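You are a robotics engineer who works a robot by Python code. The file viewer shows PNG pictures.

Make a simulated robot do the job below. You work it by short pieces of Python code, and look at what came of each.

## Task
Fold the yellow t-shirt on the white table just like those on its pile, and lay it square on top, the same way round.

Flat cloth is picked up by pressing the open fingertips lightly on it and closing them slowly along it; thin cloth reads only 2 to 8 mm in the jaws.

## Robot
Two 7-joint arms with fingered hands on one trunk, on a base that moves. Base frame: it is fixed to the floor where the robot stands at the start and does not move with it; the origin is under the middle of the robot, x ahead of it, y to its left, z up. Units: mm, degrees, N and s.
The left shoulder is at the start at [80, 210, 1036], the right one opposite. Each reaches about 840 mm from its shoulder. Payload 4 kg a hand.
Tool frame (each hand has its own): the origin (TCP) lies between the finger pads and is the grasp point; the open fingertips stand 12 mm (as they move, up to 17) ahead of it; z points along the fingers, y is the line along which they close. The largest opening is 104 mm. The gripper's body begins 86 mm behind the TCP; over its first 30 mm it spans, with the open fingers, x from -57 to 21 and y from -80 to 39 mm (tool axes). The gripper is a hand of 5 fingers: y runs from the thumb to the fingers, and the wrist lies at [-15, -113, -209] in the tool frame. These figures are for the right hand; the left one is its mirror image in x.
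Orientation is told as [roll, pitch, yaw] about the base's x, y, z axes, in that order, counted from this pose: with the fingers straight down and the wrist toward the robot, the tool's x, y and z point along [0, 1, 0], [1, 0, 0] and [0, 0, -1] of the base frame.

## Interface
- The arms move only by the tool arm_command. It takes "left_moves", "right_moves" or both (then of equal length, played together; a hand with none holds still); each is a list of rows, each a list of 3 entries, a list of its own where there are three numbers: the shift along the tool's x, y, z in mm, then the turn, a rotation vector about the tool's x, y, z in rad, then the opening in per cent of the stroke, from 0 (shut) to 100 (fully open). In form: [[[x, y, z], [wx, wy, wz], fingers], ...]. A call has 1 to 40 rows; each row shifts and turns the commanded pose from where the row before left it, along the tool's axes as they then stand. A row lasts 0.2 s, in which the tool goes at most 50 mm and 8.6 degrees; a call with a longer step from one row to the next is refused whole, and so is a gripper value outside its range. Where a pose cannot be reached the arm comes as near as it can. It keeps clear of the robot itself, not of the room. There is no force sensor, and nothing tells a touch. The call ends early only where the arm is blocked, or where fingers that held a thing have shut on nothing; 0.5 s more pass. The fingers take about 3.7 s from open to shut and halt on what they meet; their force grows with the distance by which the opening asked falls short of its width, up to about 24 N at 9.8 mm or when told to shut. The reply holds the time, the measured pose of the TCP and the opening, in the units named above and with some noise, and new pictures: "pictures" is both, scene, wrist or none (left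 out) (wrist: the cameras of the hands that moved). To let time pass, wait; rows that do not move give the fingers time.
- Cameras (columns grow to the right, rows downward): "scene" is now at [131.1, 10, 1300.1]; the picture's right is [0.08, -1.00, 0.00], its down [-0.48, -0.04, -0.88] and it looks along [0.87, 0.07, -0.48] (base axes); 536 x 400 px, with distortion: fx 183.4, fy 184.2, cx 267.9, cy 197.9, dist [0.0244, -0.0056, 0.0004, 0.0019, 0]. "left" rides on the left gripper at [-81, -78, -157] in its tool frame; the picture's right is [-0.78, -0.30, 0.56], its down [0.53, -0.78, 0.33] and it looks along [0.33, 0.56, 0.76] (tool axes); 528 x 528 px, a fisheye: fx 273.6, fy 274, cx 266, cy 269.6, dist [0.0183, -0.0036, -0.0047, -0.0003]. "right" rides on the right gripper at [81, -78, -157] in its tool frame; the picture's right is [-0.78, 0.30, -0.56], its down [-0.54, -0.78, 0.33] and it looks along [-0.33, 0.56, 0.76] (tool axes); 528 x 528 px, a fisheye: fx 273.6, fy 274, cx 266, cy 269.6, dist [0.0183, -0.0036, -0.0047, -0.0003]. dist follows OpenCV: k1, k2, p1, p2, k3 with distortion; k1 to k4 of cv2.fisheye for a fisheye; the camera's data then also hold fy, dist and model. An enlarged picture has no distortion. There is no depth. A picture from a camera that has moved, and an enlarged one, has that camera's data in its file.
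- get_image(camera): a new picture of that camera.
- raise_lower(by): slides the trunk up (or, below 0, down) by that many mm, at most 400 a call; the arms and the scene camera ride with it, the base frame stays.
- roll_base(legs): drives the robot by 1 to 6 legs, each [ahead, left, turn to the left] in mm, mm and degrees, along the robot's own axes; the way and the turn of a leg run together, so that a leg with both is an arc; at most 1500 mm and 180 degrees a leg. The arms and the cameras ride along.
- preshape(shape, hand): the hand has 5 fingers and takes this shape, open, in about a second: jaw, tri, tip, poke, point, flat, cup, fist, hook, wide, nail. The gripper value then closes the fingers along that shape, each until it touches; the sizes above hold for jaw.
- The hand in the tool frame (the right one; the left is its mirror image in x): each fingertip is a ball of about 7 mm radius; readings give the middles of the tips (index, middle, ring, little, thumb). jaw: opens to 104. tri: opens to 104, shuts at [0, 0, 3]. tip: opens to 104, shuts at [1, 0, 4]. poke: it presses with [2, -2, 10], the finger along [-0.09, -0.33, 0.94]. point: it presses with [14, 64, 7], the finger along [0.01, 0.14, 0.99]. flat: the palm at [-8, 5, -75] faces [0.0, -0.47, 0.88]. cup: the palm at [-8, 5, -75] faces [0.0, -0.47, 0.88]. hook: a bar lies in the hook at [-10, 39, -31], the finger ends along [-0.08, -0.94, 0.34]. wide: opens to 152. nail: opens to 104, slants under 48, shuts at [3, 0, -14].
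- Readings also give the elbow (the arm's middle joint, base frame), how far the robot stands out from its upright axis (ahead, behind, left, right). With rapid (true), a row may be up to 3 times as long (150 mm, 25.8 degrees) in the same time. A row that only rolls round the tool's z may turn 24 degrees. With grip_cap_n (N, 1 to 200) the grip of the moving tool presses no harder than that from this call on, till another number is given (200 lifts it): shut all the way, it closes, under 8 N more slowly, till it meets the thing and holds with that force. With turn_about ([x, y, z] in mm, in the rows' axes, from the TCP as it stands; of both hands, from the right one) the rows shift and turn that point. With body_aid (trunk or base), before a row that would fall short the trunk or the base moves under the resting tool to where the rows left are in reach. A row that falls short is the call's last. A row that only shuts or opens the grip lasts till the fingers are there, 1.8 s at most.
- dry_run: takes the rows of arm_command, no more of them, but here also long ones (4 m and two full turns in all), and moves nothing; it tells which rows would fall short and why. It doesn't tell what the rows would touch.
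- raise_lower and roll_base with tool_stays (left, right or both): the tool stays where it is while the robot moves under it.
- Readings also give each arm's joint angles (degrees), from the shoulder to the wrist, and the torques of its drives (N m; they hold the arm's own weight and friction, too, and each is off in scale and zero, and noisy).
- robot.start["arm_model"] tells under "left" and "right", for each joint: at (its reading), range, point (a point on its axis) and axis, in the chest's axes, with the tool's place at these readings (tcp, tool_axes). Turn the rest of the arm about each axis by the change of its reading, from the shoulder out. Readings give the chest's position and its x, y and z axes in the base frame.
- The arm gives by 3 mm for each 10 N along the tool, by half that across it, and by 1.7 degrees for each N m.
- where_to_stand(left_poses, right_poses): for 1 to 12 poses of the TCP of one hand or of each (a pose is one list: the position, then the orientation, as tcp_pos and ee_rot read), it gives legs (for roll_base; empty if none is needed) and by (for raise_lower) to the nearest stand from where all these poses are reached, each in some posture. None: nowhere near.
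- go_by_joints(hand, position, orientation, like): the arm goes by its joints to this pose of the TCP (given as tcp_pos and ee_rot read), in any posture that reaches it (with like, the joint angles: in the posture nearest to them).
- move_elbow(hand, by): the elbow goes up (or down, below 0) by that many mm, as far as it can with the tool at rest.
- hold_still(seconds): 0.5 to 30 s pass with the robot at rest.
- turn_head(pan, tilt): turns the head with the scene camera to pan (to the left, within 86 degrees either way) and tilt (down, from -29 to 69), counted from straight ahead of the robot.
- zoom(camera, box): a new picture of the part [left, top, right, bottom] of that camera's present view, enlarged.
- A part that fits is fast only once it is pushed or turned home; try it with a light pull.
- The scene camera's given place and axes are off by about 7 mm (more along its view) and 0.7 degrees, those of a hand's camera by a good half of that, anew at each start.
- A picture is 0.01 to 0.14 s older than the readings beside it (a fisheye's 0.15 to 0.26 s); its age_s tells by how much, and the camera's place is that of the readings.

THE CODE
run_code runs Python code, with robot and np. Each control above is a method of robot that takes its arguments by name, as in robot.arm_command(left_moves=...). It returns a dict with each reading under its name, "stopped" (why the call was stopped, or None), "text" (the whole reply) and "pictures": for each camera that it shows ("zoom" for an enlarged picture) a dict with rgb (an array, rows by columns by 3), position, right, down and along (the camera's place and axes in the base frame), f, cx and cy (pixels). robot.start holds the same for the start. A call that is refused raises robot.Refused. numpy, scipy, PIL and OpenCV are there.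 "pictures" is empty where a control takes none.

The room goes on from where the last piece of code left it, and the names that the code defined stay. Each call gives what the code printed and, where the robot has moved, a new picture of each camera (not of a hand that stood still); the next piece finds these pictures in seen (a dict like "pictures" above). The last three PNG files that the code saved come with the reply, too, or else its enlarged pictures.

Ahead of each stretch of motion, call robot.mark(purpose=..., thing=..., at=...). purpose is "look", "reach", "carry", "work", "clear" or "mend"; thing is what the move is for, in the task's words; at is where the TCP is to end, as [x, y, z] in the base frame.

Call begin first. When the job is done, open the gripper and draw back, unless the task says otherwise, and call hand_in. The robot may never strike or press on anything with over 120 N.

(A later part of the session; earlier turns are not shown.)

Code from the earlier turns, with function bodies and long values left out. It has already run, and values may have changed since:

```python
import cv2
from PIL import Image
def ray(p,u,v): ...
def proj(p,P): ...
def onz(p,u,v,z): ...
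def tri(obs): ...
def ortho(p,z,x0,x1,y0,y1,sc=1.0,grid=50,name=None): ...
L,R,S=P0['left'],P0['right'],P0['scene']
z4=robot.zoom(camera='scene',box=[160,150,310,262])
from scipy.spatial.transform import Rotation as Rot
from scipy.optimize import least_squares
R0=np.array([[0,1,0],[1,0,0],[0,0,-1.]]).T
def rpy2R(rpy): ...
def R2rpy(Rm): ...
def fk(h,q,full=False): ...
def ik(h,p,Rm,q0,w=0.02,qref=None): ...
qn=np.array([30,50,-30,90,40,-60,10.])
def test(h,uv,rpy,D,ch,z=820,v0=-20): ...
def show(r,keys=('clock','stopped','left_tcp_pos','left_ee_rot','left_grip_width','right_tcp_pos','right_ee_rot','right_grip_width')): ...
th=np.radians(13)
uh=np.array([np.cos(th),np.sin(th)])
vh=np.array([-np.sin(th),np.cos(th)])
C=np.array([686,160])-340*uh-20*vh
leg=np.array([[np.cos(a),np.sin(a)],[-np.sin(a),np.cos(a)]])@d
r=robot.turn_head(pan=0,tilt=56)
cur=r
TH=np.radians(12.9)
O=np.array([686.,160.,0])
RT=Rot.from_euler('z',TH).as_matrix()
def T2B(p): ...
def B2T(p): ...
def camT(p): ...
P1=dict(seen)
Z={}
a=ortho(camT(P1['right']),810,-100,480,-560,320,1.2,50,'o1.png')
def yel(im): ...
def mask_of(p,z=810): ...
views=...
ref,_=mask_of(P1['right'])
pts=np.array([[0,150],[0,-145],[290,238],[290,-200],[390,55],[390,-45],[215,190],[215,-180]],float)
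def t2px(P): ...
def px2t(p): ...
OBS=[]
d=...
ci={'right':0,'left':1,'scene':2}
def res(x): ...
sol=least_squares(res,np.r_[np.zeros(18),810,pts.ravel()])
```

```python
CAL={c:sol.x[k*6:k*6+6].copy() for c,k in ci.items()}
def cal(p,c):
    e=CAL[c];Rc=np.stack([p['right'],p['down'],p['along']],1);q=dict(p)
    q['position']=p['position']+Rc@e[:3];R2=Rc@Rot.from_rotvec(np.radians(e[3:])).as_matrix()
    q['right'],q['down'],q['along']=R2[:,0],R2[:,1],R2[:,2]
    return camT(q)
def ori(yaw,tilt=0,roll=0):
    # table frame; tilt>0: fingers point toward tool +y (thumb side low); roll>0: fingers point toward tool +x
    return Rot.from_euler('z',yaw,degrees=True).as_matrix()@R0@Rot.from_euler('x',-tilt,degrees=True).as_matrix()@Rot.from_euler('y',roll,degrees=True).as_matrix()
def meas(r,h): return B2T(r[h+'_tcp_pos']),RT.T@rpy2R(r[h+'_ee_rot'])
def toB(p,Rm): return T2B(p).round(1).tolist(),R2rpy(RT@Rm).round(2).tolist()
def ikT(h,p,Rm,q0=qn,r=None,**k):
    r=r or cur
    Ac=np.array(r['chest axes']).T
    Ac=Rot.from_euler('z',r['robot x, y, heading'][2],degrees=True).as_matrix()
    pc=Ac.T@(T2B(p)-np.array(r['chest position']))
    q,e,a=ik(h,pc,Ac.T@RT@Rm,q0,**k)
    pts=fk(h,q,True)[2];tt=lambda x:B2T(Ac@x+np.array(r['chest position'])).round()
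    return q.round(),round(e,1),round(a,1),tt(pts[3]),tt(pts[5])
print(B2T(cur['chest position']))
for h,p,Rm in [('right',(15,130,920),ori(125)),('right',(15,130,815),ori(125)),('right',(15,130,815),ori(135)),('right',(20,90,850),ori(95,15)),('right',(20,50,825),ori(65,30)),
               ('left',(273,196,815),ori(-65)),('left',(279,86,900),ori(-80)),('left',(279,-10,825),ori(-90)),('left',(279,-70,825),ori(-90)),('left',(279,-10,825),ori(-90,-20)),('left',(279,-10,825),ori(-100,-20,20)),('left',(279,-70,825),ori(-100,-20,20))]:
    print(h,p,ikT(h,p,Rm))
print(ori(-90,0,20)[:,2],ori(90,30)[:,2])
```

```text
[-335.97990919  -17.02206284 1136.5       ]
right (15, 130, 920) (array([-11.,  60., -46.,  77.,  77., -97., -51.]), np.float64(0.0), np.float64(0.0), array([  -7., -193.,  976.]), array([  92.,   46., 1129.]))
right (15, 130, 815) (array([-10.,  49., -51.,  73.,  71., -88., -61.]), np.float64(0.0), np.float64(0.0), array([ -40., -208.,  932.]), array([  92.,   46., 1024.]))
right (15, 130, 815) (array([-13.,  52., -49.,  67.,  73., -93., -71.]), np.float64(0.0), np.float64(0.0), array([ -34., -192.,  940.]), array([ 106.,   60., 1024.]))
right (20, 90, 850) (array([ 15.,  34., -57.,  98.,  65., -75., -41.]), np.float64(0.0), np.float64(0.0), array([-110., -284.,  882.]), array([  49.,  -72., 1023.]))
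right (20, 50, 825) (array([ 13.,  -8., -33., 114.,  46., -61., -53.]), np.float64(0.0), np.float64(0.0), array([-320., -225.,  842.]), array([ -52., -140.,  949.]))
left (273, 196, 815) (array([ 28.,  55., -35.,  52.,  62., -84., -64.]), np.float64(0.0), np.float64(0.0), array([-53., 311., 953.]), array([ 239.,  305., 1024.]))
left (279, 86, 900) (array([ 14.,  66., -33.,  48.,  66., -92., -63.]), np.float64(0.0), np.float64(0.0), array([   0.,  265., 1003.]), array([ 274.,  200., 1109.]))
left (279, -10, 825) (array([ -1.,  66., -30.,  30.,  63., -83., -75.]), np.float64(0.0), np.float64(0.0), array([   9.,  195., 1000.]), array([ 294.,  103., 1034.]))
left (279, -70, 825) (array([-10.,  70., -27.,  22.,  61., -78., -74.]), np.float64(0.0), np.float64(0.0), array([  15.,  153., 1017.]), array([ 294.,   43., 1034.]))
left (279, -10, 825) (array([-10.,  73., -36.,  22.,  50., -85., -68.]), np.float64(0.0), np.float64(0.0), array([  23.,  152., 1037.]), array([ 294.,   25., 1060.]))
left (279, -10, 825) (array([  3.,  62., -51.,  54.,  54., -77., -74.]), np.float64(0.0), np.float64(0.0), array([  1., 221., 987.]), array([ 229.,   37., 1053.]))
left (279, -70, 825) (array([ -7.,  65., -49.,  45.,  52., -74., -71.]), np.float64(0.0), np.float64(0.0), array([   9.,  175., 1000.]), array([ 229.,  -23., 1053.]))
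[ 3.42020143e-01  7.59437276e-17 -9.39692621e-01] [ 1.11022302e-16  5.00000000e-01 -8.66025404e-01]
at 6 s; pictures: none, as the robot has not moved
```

```python
from scipy.interpolate import PchipInterpolator
from scipy.spatial.transform import Slerp
CMD={};GR={'left':100,'right':100}
def sync(r,hs=('left','right')):
    for h in hs: CMD[h]=meas(r,h)
sync(cur)
def path(h,wps,n,ease=True,knots=None):
    # wps: list of (pos,R,grip); smooth curve from the commanded pose, n rows
    P=[CMD[h][0]]+[np.array(w[0],float) for w in wps];Rs=[CMD[h][1]]
    G=[GR[h]]
    for w in wps: Rs.append(Rs[-1] if w[1] is None else w[1]);G.append(G[-1] if w[2] is None else w[2])
    P=np.array(P)
    if knots is None:
        d=[max(np.linalg.norm(P[i+1]-P[i]),np.degrees(Rot.from_matrix(Rs[i].T@Rs[i+1]).magnitude())*4,1e-3) for i in range(len(wps))]
        k=np.r_[0,np.cumsum(d)];k/=k[-1]
    else: k=np.array(knots,float)
    t=np.arange(1,n+1)/n
    if ease: t=0.35*t+0.65*(3*t**2-2*t**3)
    t=np.clip(t,0,1)
    pp=PchipInterpolator(k,P)(t);rr=Slerp(k,Rot.from_matrix(Rs))(t).as_matrix();gg=np.interp(t,k,G)
    return list(zip(pp,rr,gg))
def rows(h,seq):
    p,Rm=CMD[h];out=[]
    for p2,R2,g in seq:
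        out.append([(Rm.T@(p2-p)).tolist(),Rot.from_matrix(Rm.T@R2).as_rotvec().tolist(),float(np.clip(g,0,100))]);p,Rm=p2,R2
    return out
def report(r,hs=('left','right')):
    print('t',r['clock'],'stopped',r['stopped'])
    for h in hs:
        p,Rm=meas(r,h)
        print(h,'T',p.round(1),'dev',(p-CMD[h][0]).round(1),'rot dev',np.degrees(Rot.from_matrix(Rm@CMD[h][1].T).as_rotvec()).round(1),'w',r[h+'_grip_width'])
def play(left=None,right=None,dry=False,quiet=False,**k):
    global cur
    sq={h:q for h,q in(('left',left),('right',right)) if q is not None}
    a={h+'_moves':rows(h,q) for h,q in sq.items()}
    if dry:
        for h in a: print(h,'max step',round(max(np.linalg.norm(x[0]) for x in a[h]),1),round(np.degrees(max(np.linalg.norm(x[1]) for x in a[h])),1))
        r=robot.dry_run(**a);print(r['text']);return r
    r=robot.arm_command(**a,**k);cur=r
    for h,q in sq.items(): CMD[h]=(np.array(q[-1][0],float),q[-1][1]);GR[h]=q[-1][2]
    if not quiet: report(r,list(sq))
    if r['stopped']: print(r['text'])
    return r
pr,Rr=np.array([15,130,925.]),ori(128)
robot.mark(purpose='reach',thing='left hem corner and left sleeve of the yellow t-shirt',at=toB([15,130,815],Rr)[0])
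pb,ob=toB(pr,Rr)
cur=robot.go_by_joints(hand='right',position=pb,orientation=ob,like=[0,58,-46,77,80,-97,-58])
print(cur['text']);sync(cur)
sl=path('left',[((273,196,865),ori(-65),26)],20)
sr=path('right',[((15,130,865),Rr,24)],20)
play(sl,sr,dry=True)
```

```text
clock: 10.7
left_tcp_pos: [758.8, 496.3, 1199.0]
left_ee_rot: [-0.1, 0.1, 12.8]
left_grip_width: 103.7
left_shape: jaw
left_fingertips: [[-6.1, 58.5, 2.5], [11.0, 59.4, 3.4], [28.1, 59.5, 0.1], [43.0, 57.5, -18.9], [-0.2, -59.1, 1.8]]
left_joint angles: [57.1, 99.5, -36.6, 84.1, 75.8, -110.6, 21.9]
left_joint torques: [-0.23, 11.72, 4.68, 0.24, -0.3, 0.96, -0.09]
left_elbow: [484.0, 573.0, 1170.0]
right_tcp_pos: [671.6, 289.9, 925.2]
right_ee_rot: [-0.3, 0.0, 140.9]
right_grip_width: 103.7
right_shape: jaw
right_fingertips: [[5.8, 58.0, 1.9], [-11.1, 59.3, 4.0], [-27.4, 58.7, -0.5], [-42.7, 56.3, -18.9], [0.0, -59.4, 2.2]]
right_joint angles: [-8.1, 65.6, -54.7, 76.1, 85.7, -92.7, -52.3]
right_joint torques: [-0.08, 13.59, 4.8, 2.37, 0.6, 0.49, 0.05]
right_elbow: [741.0, -41.0, 1002.0]
trunk travel left (down, up): [-512.0, 328.0]
robot x, y, heading: [361.0, 65.8, 12.8]
stands out: [560.0, 270.0, 540.0, 280.0]
chest position: [362.5, 68.3, 1136.6]
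chest axes: [[0.9755, 0.2199, -0.0027], [-0.2199, 0.9755, -0.0014], [0.0023, 0.002, 1.0]]
head pan, tilt: [0.0, 55.9]
left_moves max step 24.8 4.3
right_moves max step 4.0 0.0
every row is in reach
left fingertips at the last pose, as now bent (base frame): [[938.0, 362.0, 863.0], [952.0, 371.0, 862.0], [966.0, 381.0, 866.0], [976.0, 392.0, 885.0], [871.0, 458.0, 864.0]]
right fingertips at the last pose, as now bent (base frame): [[623.0, 322.0, 862.0], [633.0, 336.0, 861.0], [643.0, 349.0, 865.0], [654.0, 359.0, 884.0], [717.0, 253.0, 863.0]]
at 11 s; pictures: scene, right
```

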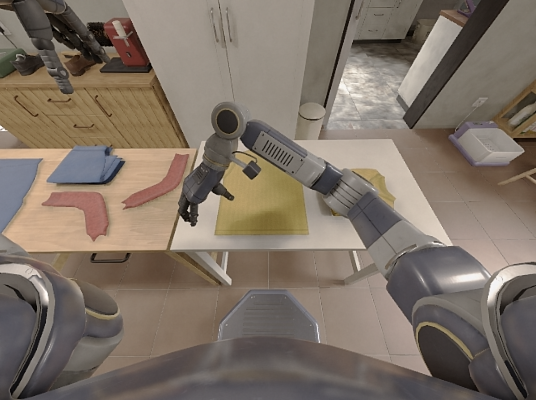

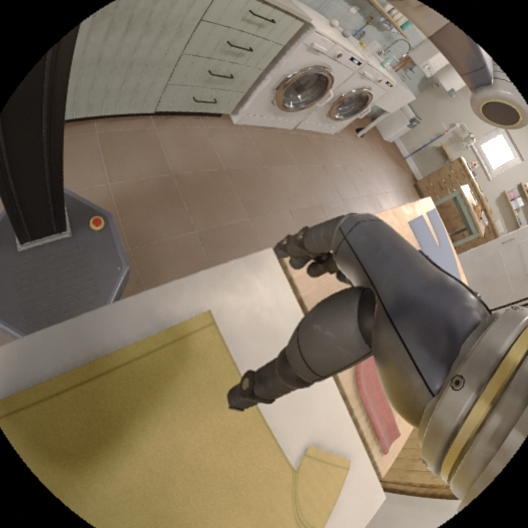

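```python
r=play(sl,sr,pictures='both');print(r['text'])
P2=r['pictures']
zr=robot.zoom(camera='right',box=[170,280,330,440])['pictures']['zoom']
zl=robot.zoom(camera='left',box=[190,260,390,460])['pictures']['zoom']
```

```text
t 15.7 stopped None
left T [271.7 195.1 866.1] dev [-1.3 -0.9  1.1] rot dev [-0.   0.1  0.1] w 29.2
right T [ 15.1 130.3 864.9] dev [ 0.1  0.3 -0.1] rot dev [0.  0.1 0. ] w 26.0
clock: 15.7
left_tcp_pos: [907.3, 410.8, 866.1]
left_ee_rot: [-0.1, 0.0, -52.0]
left_grip_width: 29.2
left_shape: jaw
left_fingertips: [[-6.0, 19.6, 4.0], [10.8, 20.6, 3.6], [26.9, 20.7, -0.3], [43.1, 23.0, -12.3], [0.2, -22.8, 3.3]]
left_joint angles: [37.5, 67.4, -59.7, 56.9, 84.3, -78.6, -55.2]
left_joint torques: [-0.64, 14.2, 5.13, 4.46, 0.64, 0.66, -0.03]
left_elbow: [553.0, 509.0, 1012.0]
right_tcp_pos: [671.6, 290.4, 864.9]
right_ee_rot: [0.1, -0.1, 140.9]
right_grip_width: 26.0
right_shape: jaw
right_fingertips: [[6.8, 19.9, 4.3], [-11.0, 18.7, 4.5], [-27.2, 21.1, 0.2], [-43.1, 22.5, -11.8], [-0.1, -19.6, 3.0]]
right_joint angles: [-7.4, 58.9, -57.6, 74.3, 81.6, -88.5, -57.7]
right_joint torques: [-0.38, 13.74, 4.56, 2.62, 0.7, 0.47, 0.0]
right_elbow: [726.0, -51.0, 972.0]
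left joints allow a turn about the tool's z of: [50.0, -190.0]
right joints allow a turn about the tool's z of: [130.0, -110.0]
trunk travel left (down, up): [-512.0, 328.0]
robot x, y, heading: [361.0, 65.8, 12.8]
stands out: [680.0, 270.0, 460.0, 280.0]
chest position: [363.0, 68.1, 1136.0]
chest axes: [[0.9755, 0.2199, -0.003], [-0.2199, 0.9755, -0.0012], [0.0027, 0.0018, 1.0]]
head pan, tilt: [0.0, 55.9]
at 16 s; pictures: scene, right, left, 023_zoom.png, 024_zoom.png
```

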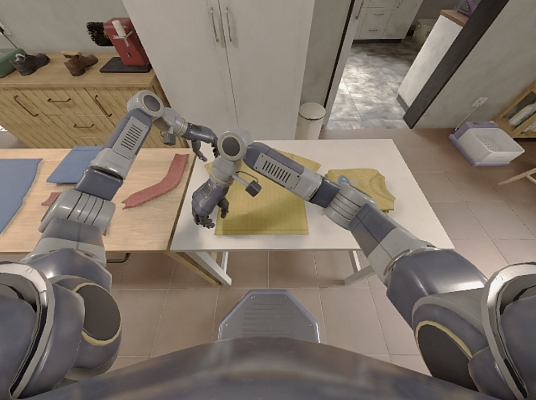

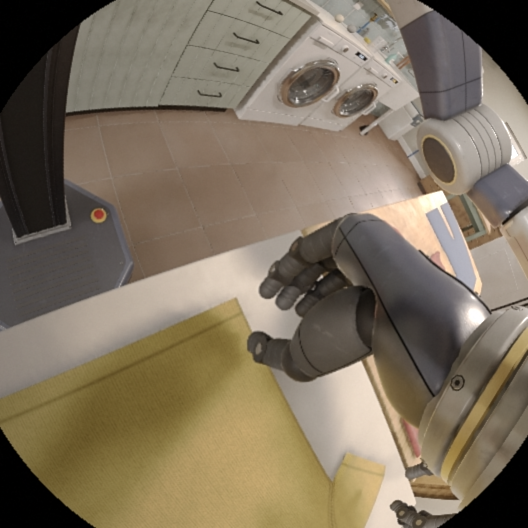

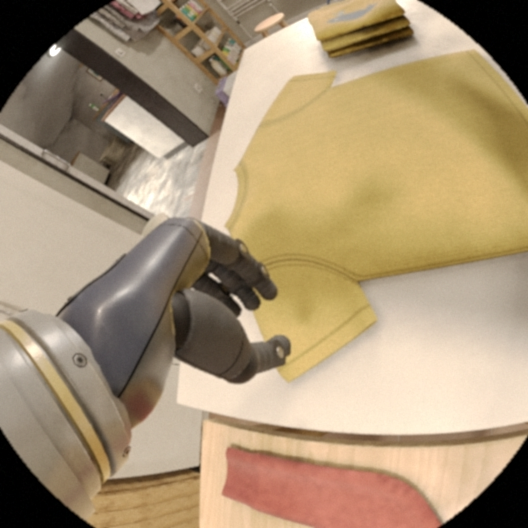

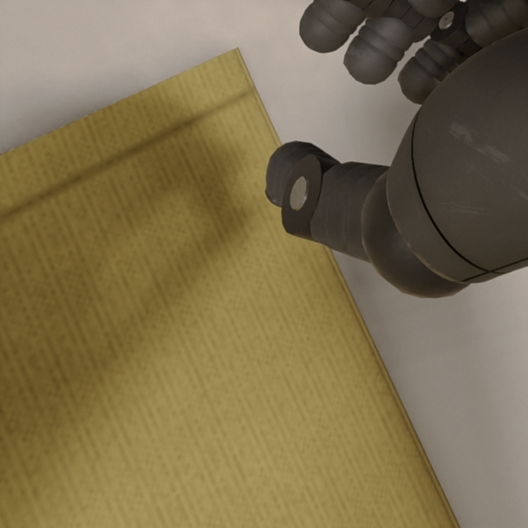

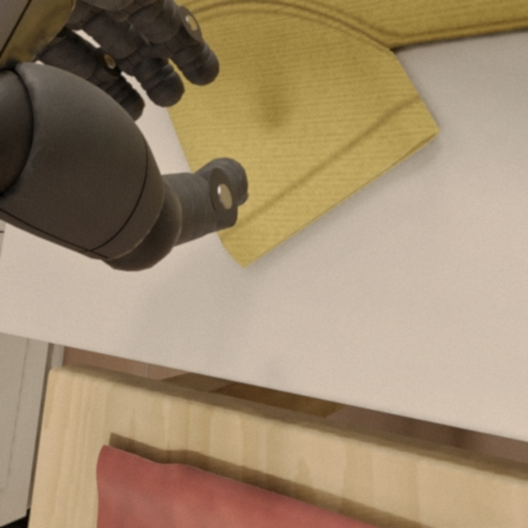

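```python
def tipsT(r,h):
    p,Rm=meas(r,h);return np.array([p+Rm@np.array(t) for t in r[h+'_fingertips']])
zrT=cal(zr,'right');zlT=cal(zl,'left')
print('tips R px',proj(zrT,tipsT(r,'right')).round());print('tips L px',proj(zlT,tipsT(r,'left')).round())
print('hem corner',[onz(zrT,238,48,z).round(1) for z in(802,805,808)])
print('cuff',[onz(zlT,[245,439,392],[267,131,48],z).round(1) for z in(802,805,808)])
print(tipsT(r,'right').round(1),tipsT(r,'left').round(1))
za=robot.zoom(camera='right',box=[200,275,280,355])
zb=robot.zoom(camera='left',box=[320,260,400,340])
zc=robot.zoom(camera='left',box=[300,0,420,90])
```

```text
tips R px [[308.  26.]
 [356.  62.]
 [411.  80.]
 [482.  94.]
 [283. 172.]]
tips L px [[201.  74.]
 [164.  94.]
 [126. 112.]
 [ 72. 121.]
 [224. 191.]]
hem corner [array([ -7. , 155.6, 802. ]), array([ -6.9, 153.7, 805. ]), array([ -6.8, 151.9, 808. ])]
cuff [array([[287.4, 240. , 802. ],
       [207. , 187.7, 802. ],
       [222. , 153. , 802. ]]), array([[285.7, 239.9, 805. ],
       [206.5, 188.3, 805. ],
       [221.2, 154.1, 805. ]]), array([[284.1, 239.8, 808. ],
       [205.9, 188.8, 808. ],
       [220.4, 155.1, 808. ]])]
[[ -2.5 141.8 860.6]
 [ 12.2 151.8 860.4]
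 [ 23.5 163.7 864.7]
 [ 35.2 174.6 876.7]
 [ 27.2 114.9 861.9]] [[274.6 174.8 862.1]
 [290.2 181.  862.5]
 [304.8 187.7 866.4]
 [320.5 192.5 878.3]
 [262.2 215.8 862.8]]
at 16 s; pictures: 026_zoom.png, 027_zoom.png, 028_zoom.png
```

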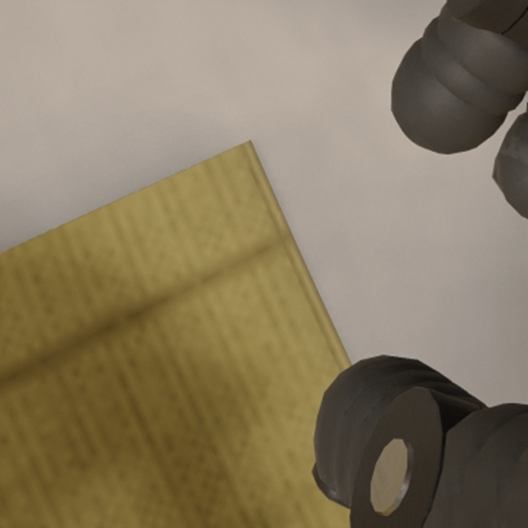

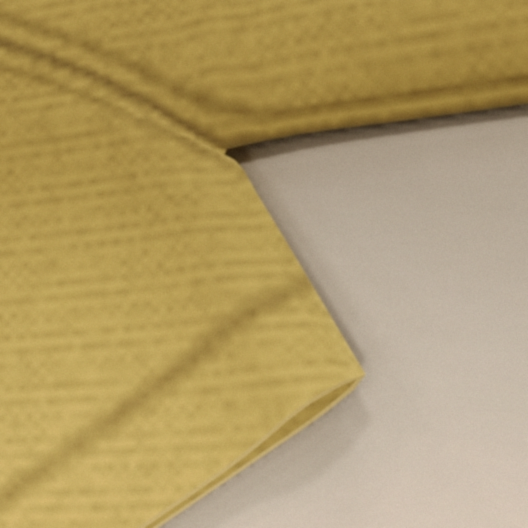

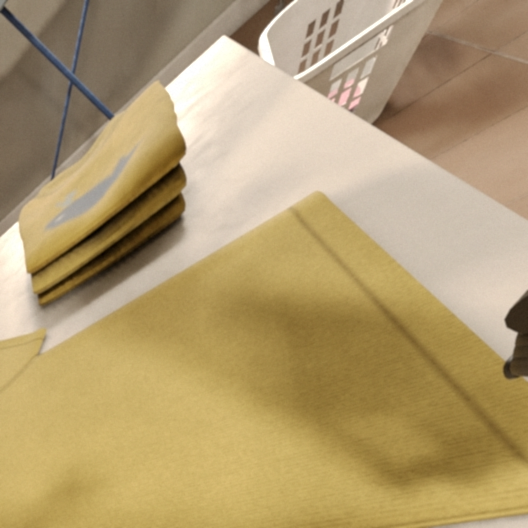

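```python
def mask2(p,z=810):
    im=ortho(camT(p),z,-30,420,-215,270,1.5,0)
    y=yel(im);br=im.astype(float).mean(-1)
    valid=(br>60)&~((y<0.2)&(br<125))
    lo=np.median(y[valid&(y<0.2)]);hi=np.median(y[valid&(y>0.25)])
    m=np.clip((y-lo)/(hi-lo),0,1);m=np.clip((m-0.25)/0.5,0,1)
    return cv2.GaussianBlur(m.astype(np.float32),(0,0),3),cv2.erode(valid.astype(np.uint8),np.ones((21,21),np.uint8))
def addobs(c,i,p,X):
    d=X-p['position'];d/=np.linalg.norm(d);Rc=np.stack([p['right'],p['down'],p['along']],1)
    OBS.append((c,i,p['position'].copy(),Rc,Rc.T@d))
for c,use in (('right',[0,6]),('left',[0,1,2,3,4,5,6,7])):
    p=P2[c];m,val=mask2(p);W=np.eye(3,dtype=np.float32)
    if c=='right':
        cc,W2=cv2.findTransformECC(ref,m,np.eye(2,3,dtype=np.float32),cv2.MOTION_AFFINE,(3,300,1e-7),val,5);W[:2]=W2
    else: cc,W=cv2.findTransformECC(ref,m,W,cv2.MOTION_HOMOGRAPHY,(3,300,1e-7),val,5)
    T=px2t(cv2.perspectiveTransform(t2px(pts).reshape(-1,1,2),W.astype(float)).reshape(-1,2));print(c,cc,(T-pts).round(1).tolist())
    for i in use: addobs(c,i,p,T2B([T[i,0],T[i,1],810]))
FO=[]
for c,zp,px in(('right',zr,[(326,28),(370,60),None,None,(294,170)]),('left',zl,[(202,66),(166,89),None,None,(225,182)])):
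    tp=tipsT(r,c);Rc=np.stack([zp['right'],zp['down'],zp['along']],1)
    for t,q in zip(tp,px):
        if q: FO.append((c,T2B(t),zp['position'],Rc,Rc.T@ray(zp,*q)[0]))
def res2(x):
    out=list(res(x))
    for c,X,o,Rc,dc in FO:
        e=x[ci[c]*6:ci[c]*6+6];o2=o+Rc@e[:3];d=Rc@Rot.from_rotvec(np.radians(e[3:])).apply(dc)
        w=X-o2;w/=np.linalg.norm(w);out+=list(np.cross(w,d)/0.006)
    return np.array(out)
sol=least_squares(res2,sol.x)
print(sol.x[:18].reshape(3,6).round(2),sol.x[18],sol.x[19:].reshape(-1,2).round(1),np.sqrt(np.mean(sol.fun**2)))
print('sd z',np.sqrt(np.linalg.inv(sol.jac.T@sol.jac)[18,18]))
CAL={c:sol.x[k*6:k*6+6].copy() for c,k in ci.items()}
zc_=sol.x[18]
print('hem corner',onz(cal(zr,'right'),238,48,zc_).round(1));print('cuff',onz(cal(zl,'left'),[245,439,392],[267,131,48],zc_).round(1))
a=ortho(cal(P1['right'],'right'),zc_,-60,440,-260,280,1.8,50,'o1.png')
```

```text
right 0.9993496802816108 [[-5.5, -0.8], [-10.2, 9.5], [-12.1, -6.0], [-19.0, 9.3], [-17.7, -0.4], [-19.3, 3.2], [-10.8, -3.8], [-16.6, 9.2]]
left 0.9976906824724012 [[4.2, 2.4], [-0.6, 13.4], [-8.9, -2.8], [-8.8, 8.9], [-11.2, 4.0], [-10.6, 6.1], [-6.0, -0.3], [-7.5, 10.2]]
[[-3.07  1.18  2.12 -0.38 -0.04 -0.21]
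 [-1.8   1.19 -0.28 -0.18  0.27 -0.07]
 [-0.03  3.2   4.51 -0.63 -0.15 -0.07]] 801.3131839419933 [[  -4.3  150.4]
 [  -5.6 -146.5]
 [ 286.3  237.4]
 [ 286.6 -202.1]
 [ 387.1   54.4]
 [ 387.3  -46.2]
 [ 211.4  189.7]
 [ 211.  -181.9]] 0.5282629191115302
sd z 0.9413469217764027
hem corner [ -7.2 152.8 801.3]
cuff [[287.7 241.5 801.3]
 [207.8 189.3 801.3]
 [222.6 154.9 801.3]]
at 16 s; pictures: o1.png
```

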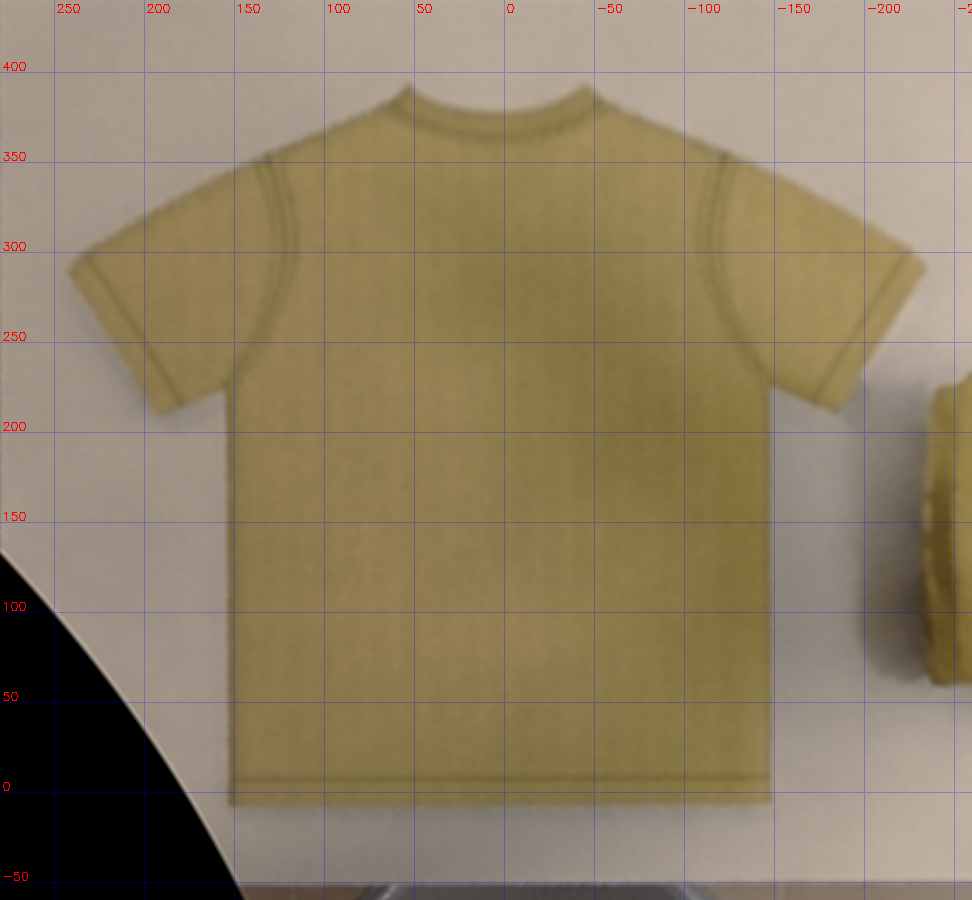

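```python
def tq(r,h): return np.array(r[h+'_joint torques'])
sl=path('left',[((274,197,814.5),None,None)],8)
sr=path('right',[((15.5,129,815.5),None,None)],8)
r=play(sl,sr);print(tq(r,'left'),tq(r,'right'))
base={h:meas(r,h)[0][2]-CMD[h][0][2] for h in CMD}
done={h:False for h in CMD}
for i in range(4):
    sq={h:(None if done[h] else [(CMD[h][0]-[0,0,2.0],CMD[h][1],GR[h])]) for h in CMD}
    r=play(**sq)
    for h in CMD:
        dv=meas(r,h)[0][2]-CMD[h][0][2]-base[h]
        print('  ',h,round(dv,2),tq(r,h),[t[2] for t in r[h+'_fingertips']])
        if dv>0.8: done[h]=True
    if all(done.values()):break
zr=robot.zoom(camera='right',box=[210,250,340,380])['pictures']['zoom']
zl=robot.zoom(camera='left',box=[210,250,340,380])['pictures']['zoom']
```

```text
t 17.8 stopped None
left T [272.2 197.  815.4] dev [-1.8 -0.   0.9] rot dev [-0.1  0.2  0.1] w 29.2
right T [ 15.6 128.9 815.7] dev [ 0.1 -0.1  0.2] rot dev [-0.1  0.3  0. ] w 26.0
[-0.11 14.1   5.03  5.09  0.67  0.5  -0.07] [-3.000e-01  1.286e+01  4.060e+00  3.450e+00  6.200e-01  4.700e-01
  1.000e-02]
t 18.5 stopped None
left T [272.3 196.9 813.7] dev [-1.7 -0.1  1.2] rot dev [-0.   0.1  0.1] w 26.7
right T [ 15.4 128.7 813.9] dev [-0.1 -0.3  0.4] rot dev [-0.   0.2  0. ] w 26.0
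   left 0.3 [-0.18 14.04  4.92  4.77  0.71  0.49 -0.07] [3.1, 3.6, -0.2, -12.6, 2.9]
   right 0.2 [-4.000e-01  1.287e+01  4.190e+00  3.040e+00  6.700e-01  3.700e-01
  1.000e-02] [4.3, 4.5, 0.2, -11.8, 3.0]
t 19.1 stopped None
left T [272.4 196.7 813.1] dev [-1.6 -0.3  2.6] rot dev [-0.1  0.   0.1] w 26.5
right T [ 15.3 128.8 813.1] dev [-0.2 -0.2  1.6] rot dev [0.  0.3 0. ] w 26.2
   left 1.7 [-0.64 12.97  4.04  3.91  0.4   0.27 -0.11] [3.8, 3.6, -0.1, -11.7, 2.7]
   right 1.4 [-0.47 12.23  3.42  2.12  0.37  0.15 -0.04] [4.0, 4.5, 0.2, -11.8, 3.0]
at 19 s; pictures: scene, right, left, 032_zoom.png, 033_zoom.png
```

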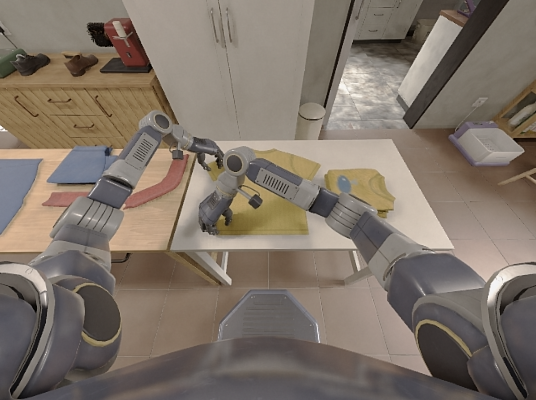

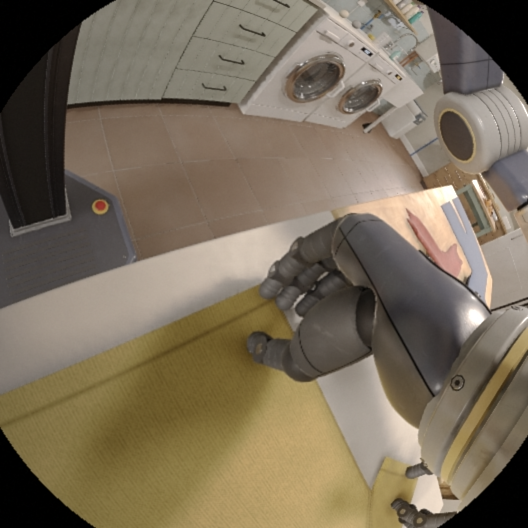

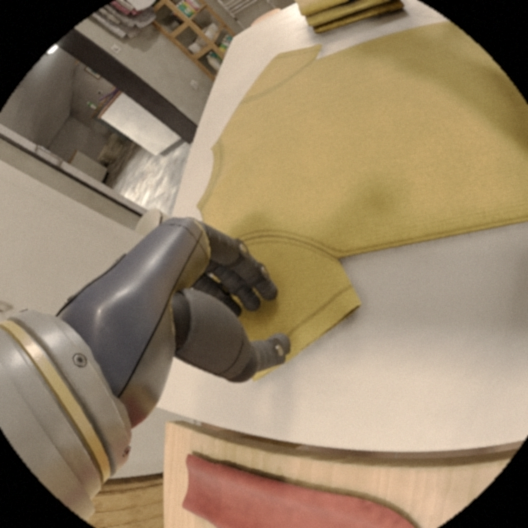

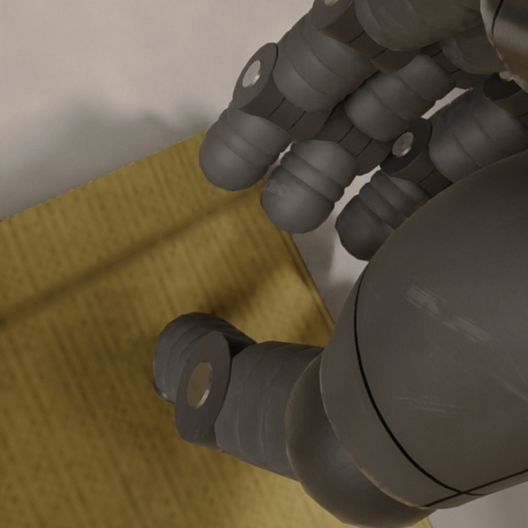

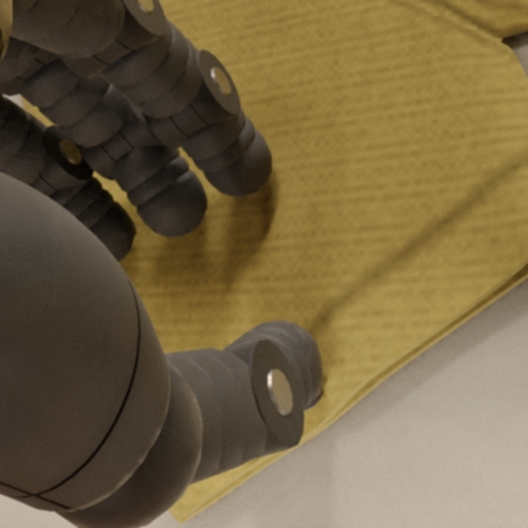

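```python
robot.mark(purpose='work',thing='pinch the left side of the yellow t-shirt',at=toB([21,121,812],Rr)[0])
def shift(h,d): return CMD[h][0]+CMD[h][1]@np.array(d,float)
sl=path('left',[(shift('left',[0,9,0]),None,0)],9,ease=False);sl+=[sl[-1]]*2
sr=path('right',[(shift('right',[0,-9,0.3]),None,0)],9,ease=False);sr+=[sr[-1]]*2
r=play(sl,sr)
print(r['left_fingertips'],r['right_fingertips'])
zr=robot.zoom(camera='right',box=[200,240,350,390])['pictures']['zoom']
zl=robot.zoom(camera='left',box=[210,240,360,390])['pictures']['zoom']
```

```text
t 21.9 stopped None
left T [276.1 187.8 813.2] dev [-1.7 -1.   2.7] rot dev [-0.2  0.1 -0. ] w 4.8
right T [ 20.4 121.9 812.7] dev [-0.6  0.   1.5] rot dev [-0.   0.2  0. ] w 3.6
[[-4.1, 12.4, 3.8], [10.7, 7.1, 1.8], [27.8, 6.4, -0.3], [42.4, 8.0, -12.2], [0.4, -1.4, 0.0]] [[5.5, 9.0, 3.6], [-10.9, 5.9, 2.2], [-27.4, 3.6, -0.3], [-42.8, 6.2, -11.4], [-0.6, 3.7, -2.0]]
at 22 s; pictures: scene, right, left, 036_zoom.png, 037_zoom.png
```

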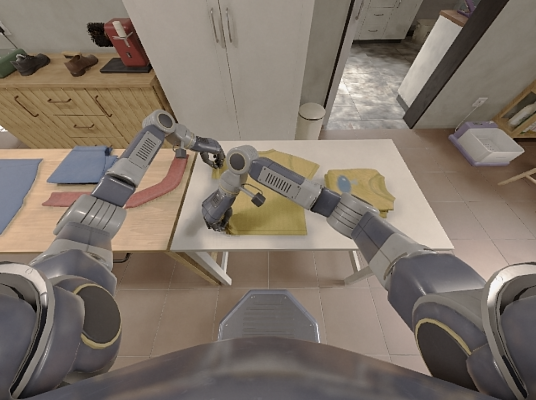

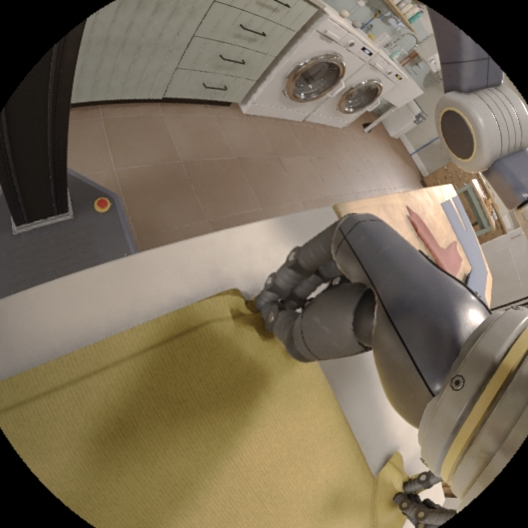

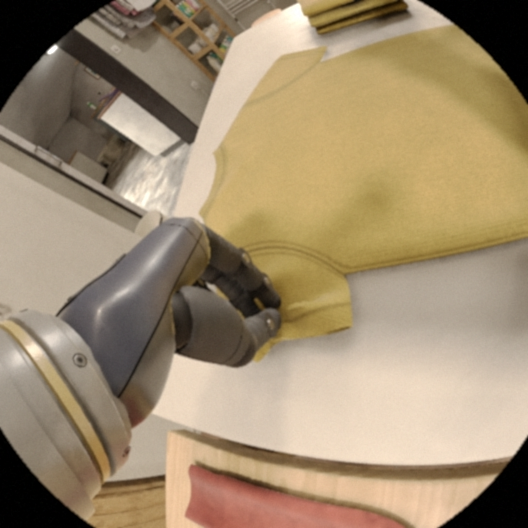

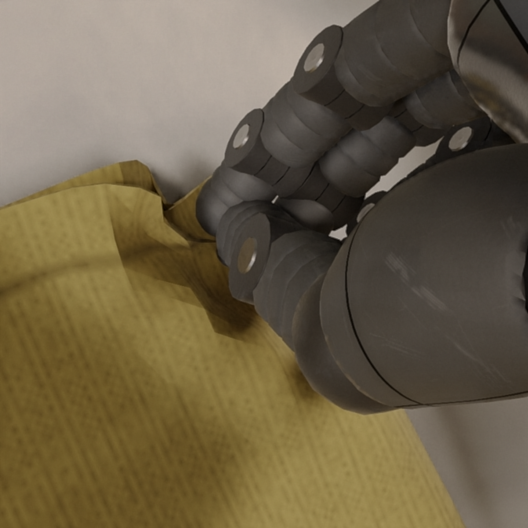

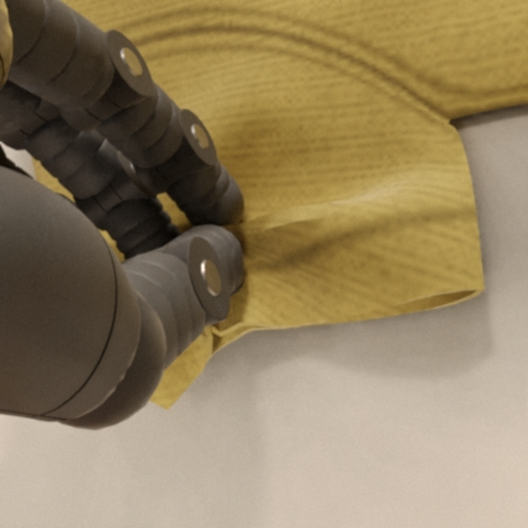

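```python
VF=87
def arcL(a):
    f=a/180;c,s_=np.cos(np.radians(a)),np.sin(np.radians(a))
    return ((277+2*f,VF+(100-8*f)*c,812+90*s_+10*f),ori(-65-35*f,-20*f,10*f),0)
def arcR(a):
    f=a/180;c,s_=np.cos(np.radians(a)),np.sin(np.radians(a))
    return ((21+1*f,VF+(35+0*f)*c,812+32*s_+10*f),ori(128-63*f,25*f),0)
robot.mark(purpose='work',thing='fold the left side of the yellow t-shirt inward',at=toB(arcL(180)[0],Rr)[0])
A=[20,40,60,80,100];kn=np.r_[0,A]/100
sl=path('left',[arcL(a) for a in A],12,knots=kn);sr=path('right',[arcR(a) for a in A],12,knots=kn)
d=play(sl,sr,dry=True)
if 'every row is in reach' in d['text']:
    r=play(sl,sr)
    zs=robot.zoom(camera='scene',box=[180,130,340,250])['pictures']['zoom']
```

```text
left_moves max step 18.7 2.6
right_moves max step 6.8 4.1
every row is in reach
left fingertips at the last pose, as now bent (base frame): [[940.0, 278.0, 900.0], [953.0, 286.0, 905.0], [968.0, 293.0, 909.0], [983.0, 293.0, 921.0], [939.0, 292.0, 907.0]]
right fingertips at the last pose, as now bent (base frame): [[681.0, 252.0, 848.0], [698.0, 252.0, 849.0], [714.0, 255.0, 850.0], [730.0, 258.0, 863.0], [688.0, 247.0, 852.0]]
t 24.9 stopped None
left T [276.9  69.3 907. ] dev [-1.2 -1.1  0.8] rot dev [ 0.1 -0.  -0.1] w 0.8
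right T [ 21.3  80.3 849.7] dev [-0.3 -0.6  0.6] rot dev [-0.2  0.3  0.1] w 5.7
at 25 s; pictures: scene, right, left, 041_zoom.png
```

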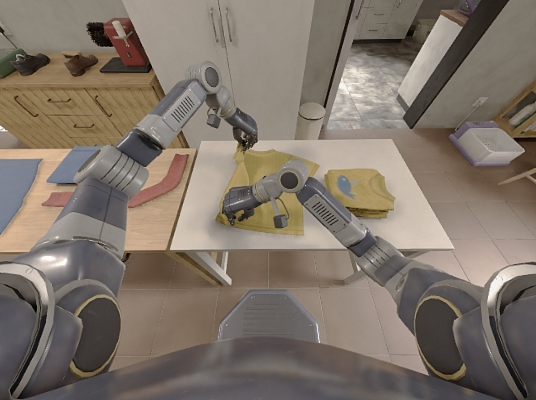

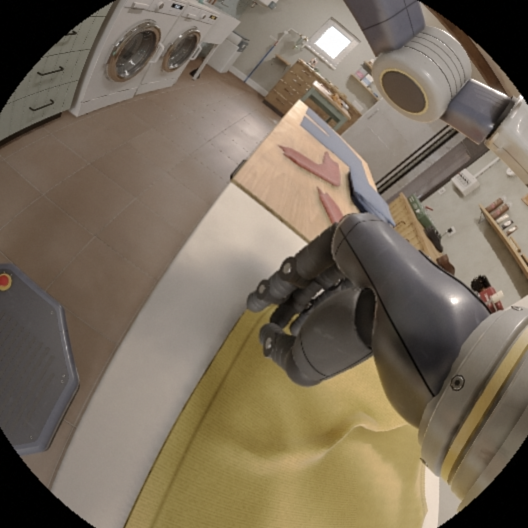

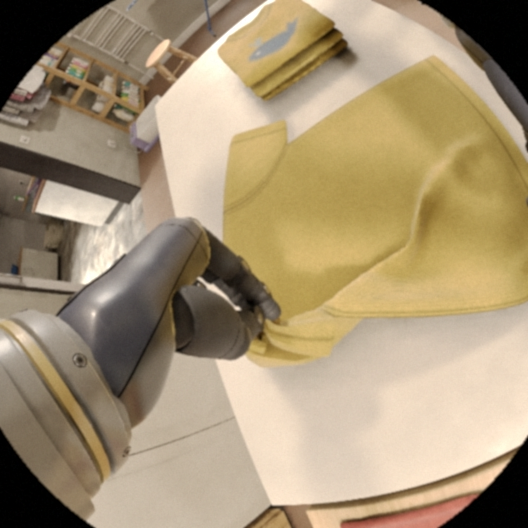

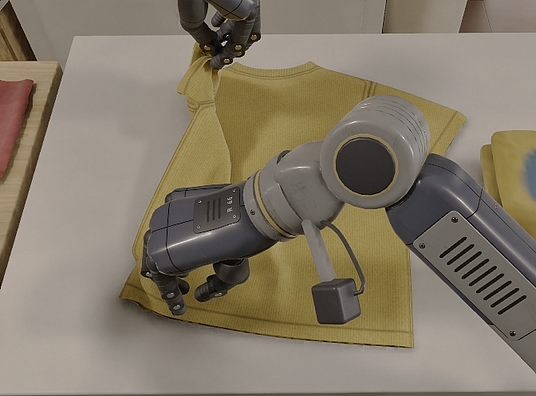

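```python
print(r['text'])
a=ortho(cal(zs,'scene'),801,-60,440,-260,280,1.6,50,'o1.png')
b=ortho(cal(seen['left'],'left'),801,-60,440,-260,280,1.6,50,'o2.png')
zr=robot.zoom(camera='right',box=[200,240,350,390])['pictures']['zoom']
zl=robot.zoom(camera='left',box=[210,240,380,410])['pictures']['zoom']
Image.fromarray(np.hstack([zr['rgb'],zl['rgb']])).save('o3.png')
```

```text
clock: 24.9
left_tcp_pos: [940.4, 289.4, 907.0]
left_ee_rot: [5.6, 11.2, -71.6]
left_grip_width: 0.8
left_shape: jaw
left_fingertips: [[-3.4, 4.9, 3.2], [13.1, 13.8, 6.4], [27.0, 3.4, -0.3], [42.8, 4.3, -11.6], [5.8, 7.1, -3.0]]
left_joint angles: [17.5, 77.7, -63.4, 51.9, 81.9, -83.4, -57.1]
left_joint torques: [-0.07, 14.99, 5.42, 3.98, 0.47, 0.59, -0.08]
left_elbow: [634.0, 450.0, 1064.0]
right_tcp_pos: [688.8, 243.0, 849.7]
right_ee_rot: [0.3, -13.7, 105.9]
right_grip_width: 5.7
right_shape: jaw
right_fingertips: [[9.4, 3.7, 3.5], [-10.8, 2.3, 3.8], [-27.4, 3.6, -0.3], [-43.2, 4.7, -12.4], [-2.4, -15.0, -1.0]]
right_joint angles: [17.5, 34.7, -59.8, 100.1, 64.5, -74.9, -37.6]
right_joint torques: [-0.24, 8.43, 3.07, 3.89, 0.52, 0.91, 0.02]
right_elbow: [645.0, -152.0, 884.0]
left joints allow a turn about the tool's z of: [40.0, -180.0]
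right joints allow a turn about the tool's z of: [110.0, -160.0]
trunk travel left (down, up): [-512.0, 328.0]
robot x, y, heading: [361.0, 65.8, 12.8]
stands out: [670.0, 270.0, 390.0, 340.0]
chest position: [363.2, 67.3, 1136.7]
chest axes: [[0.9755, 0.22, -0.0031], [-0.22, 0.9755, -0.0004], [0.0029, 0.0011, 1.0]]
head pan, tilt: [0.0, 55.9]
at 25 s; pictures: o1.png, o2.png, o3.png
```

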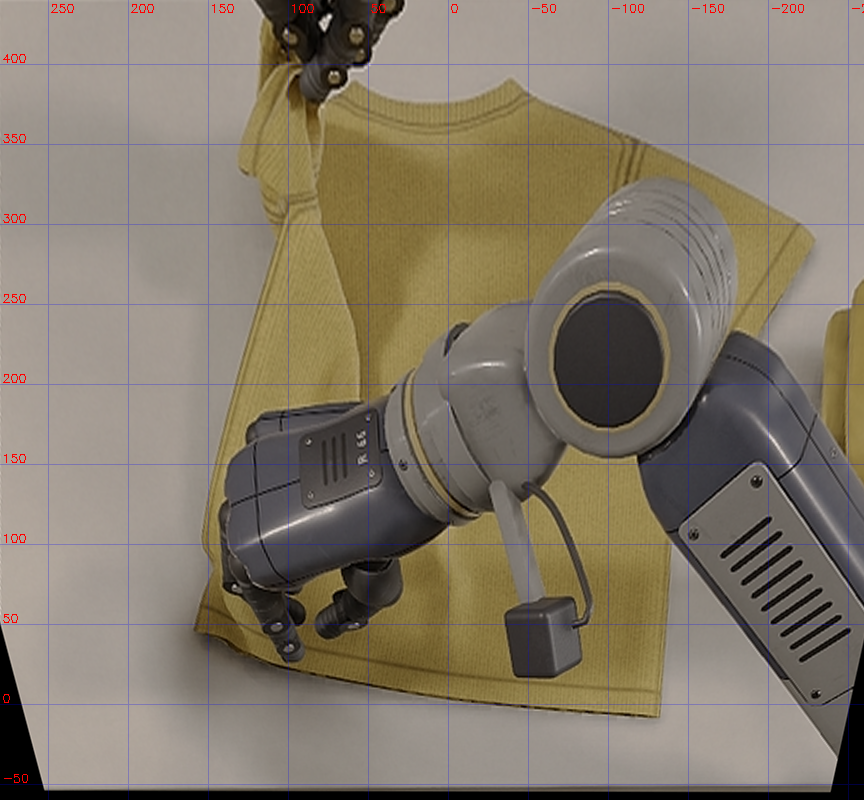

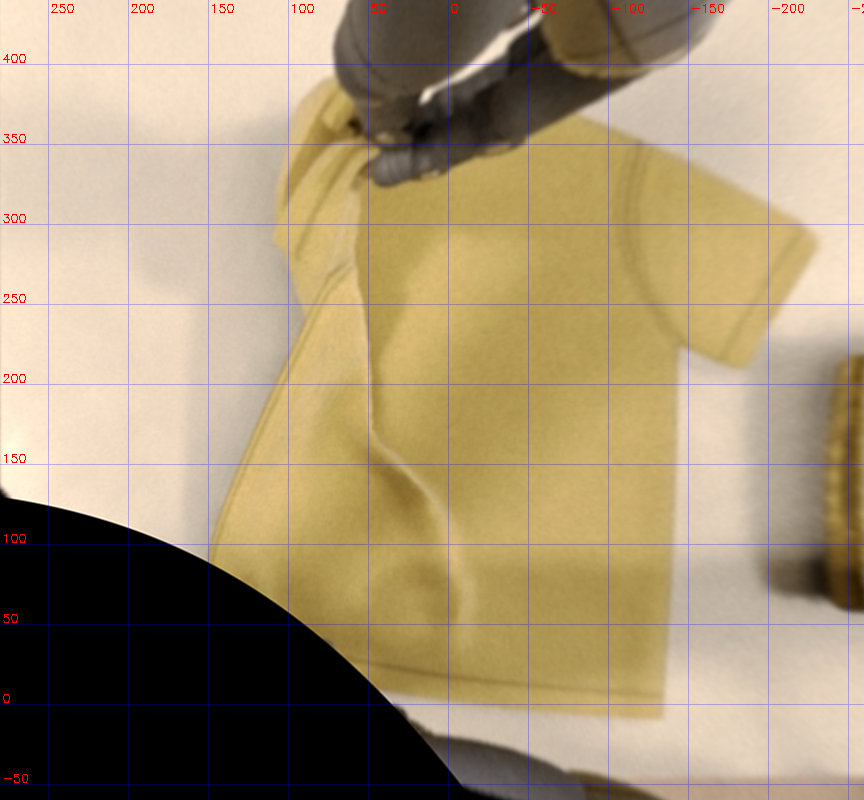

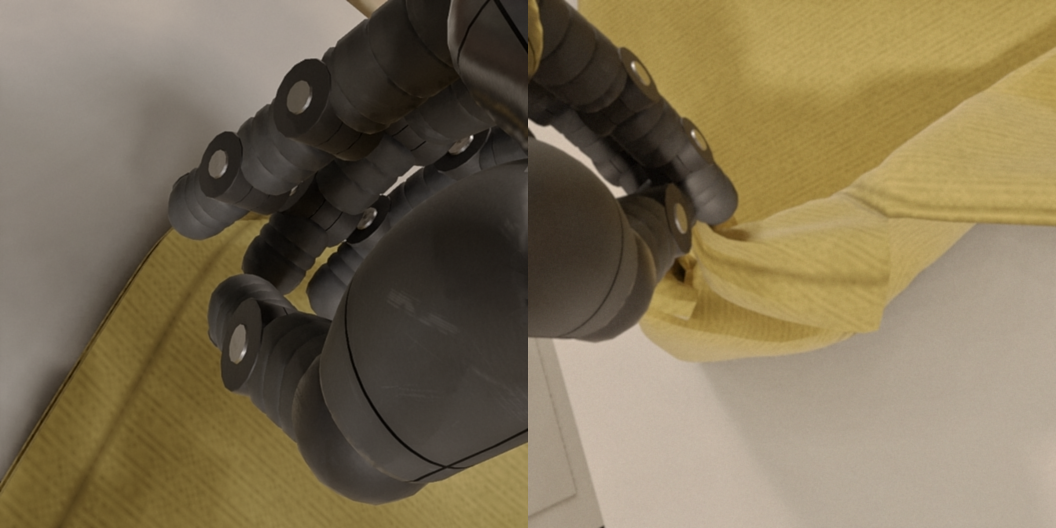

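```python
robot.mark(purpose='mend',thing='slipped left hem corner of the yellow t-shirt',at=toB([65,130,813],Rr)[0])
sr=path('right',[((58,122,862),ori(112),38)],9)
r=play(right=sr);print(r['right_fingertips'],r['left_fingertips'],r['left_grip_width'])
zr=robot.zoom(camera='right',box=[130,250,400,520])['pictures']['zoom']
pr_=robot.get_image(camera='right')['pictures']['right']
a=ortho(cal(pr_,'right'),801,-40,260,-40,240,3,25,'o1.png')
Image.fromarray(zr['rgb']).save('o2.png')
zs=robot.zoom(camera='scene',box=[180,130,340,250])['pictures']['zoom'];Image.fromarray(zs['rgb']).save('o3.png')
```

```text
t 27.3 stopped None
right T [ 58.2 121.4 862.3] dev [ 0.2 -0.6  0.3] rot dev [-0.2  0.3 -0. ] w 39.3
[[6.7, 26.7, 3.6], [-10.3, 27.0, 3.3], [-27.3, 26.7, 0.3], [-41.7, 29.3, -12.3], [0.1, -26.4, 2.7]] [[-3.4, 4.9, 3.2], [13.1, 13.8, 6.4], [27.0, 3.4, -0.3], [42.8, 4.3, -11.6], [5.8, 7.1, -3.0]] 0.8
at 27 s; pictures: scene, right, o1.png, o2.png, o3.png
```

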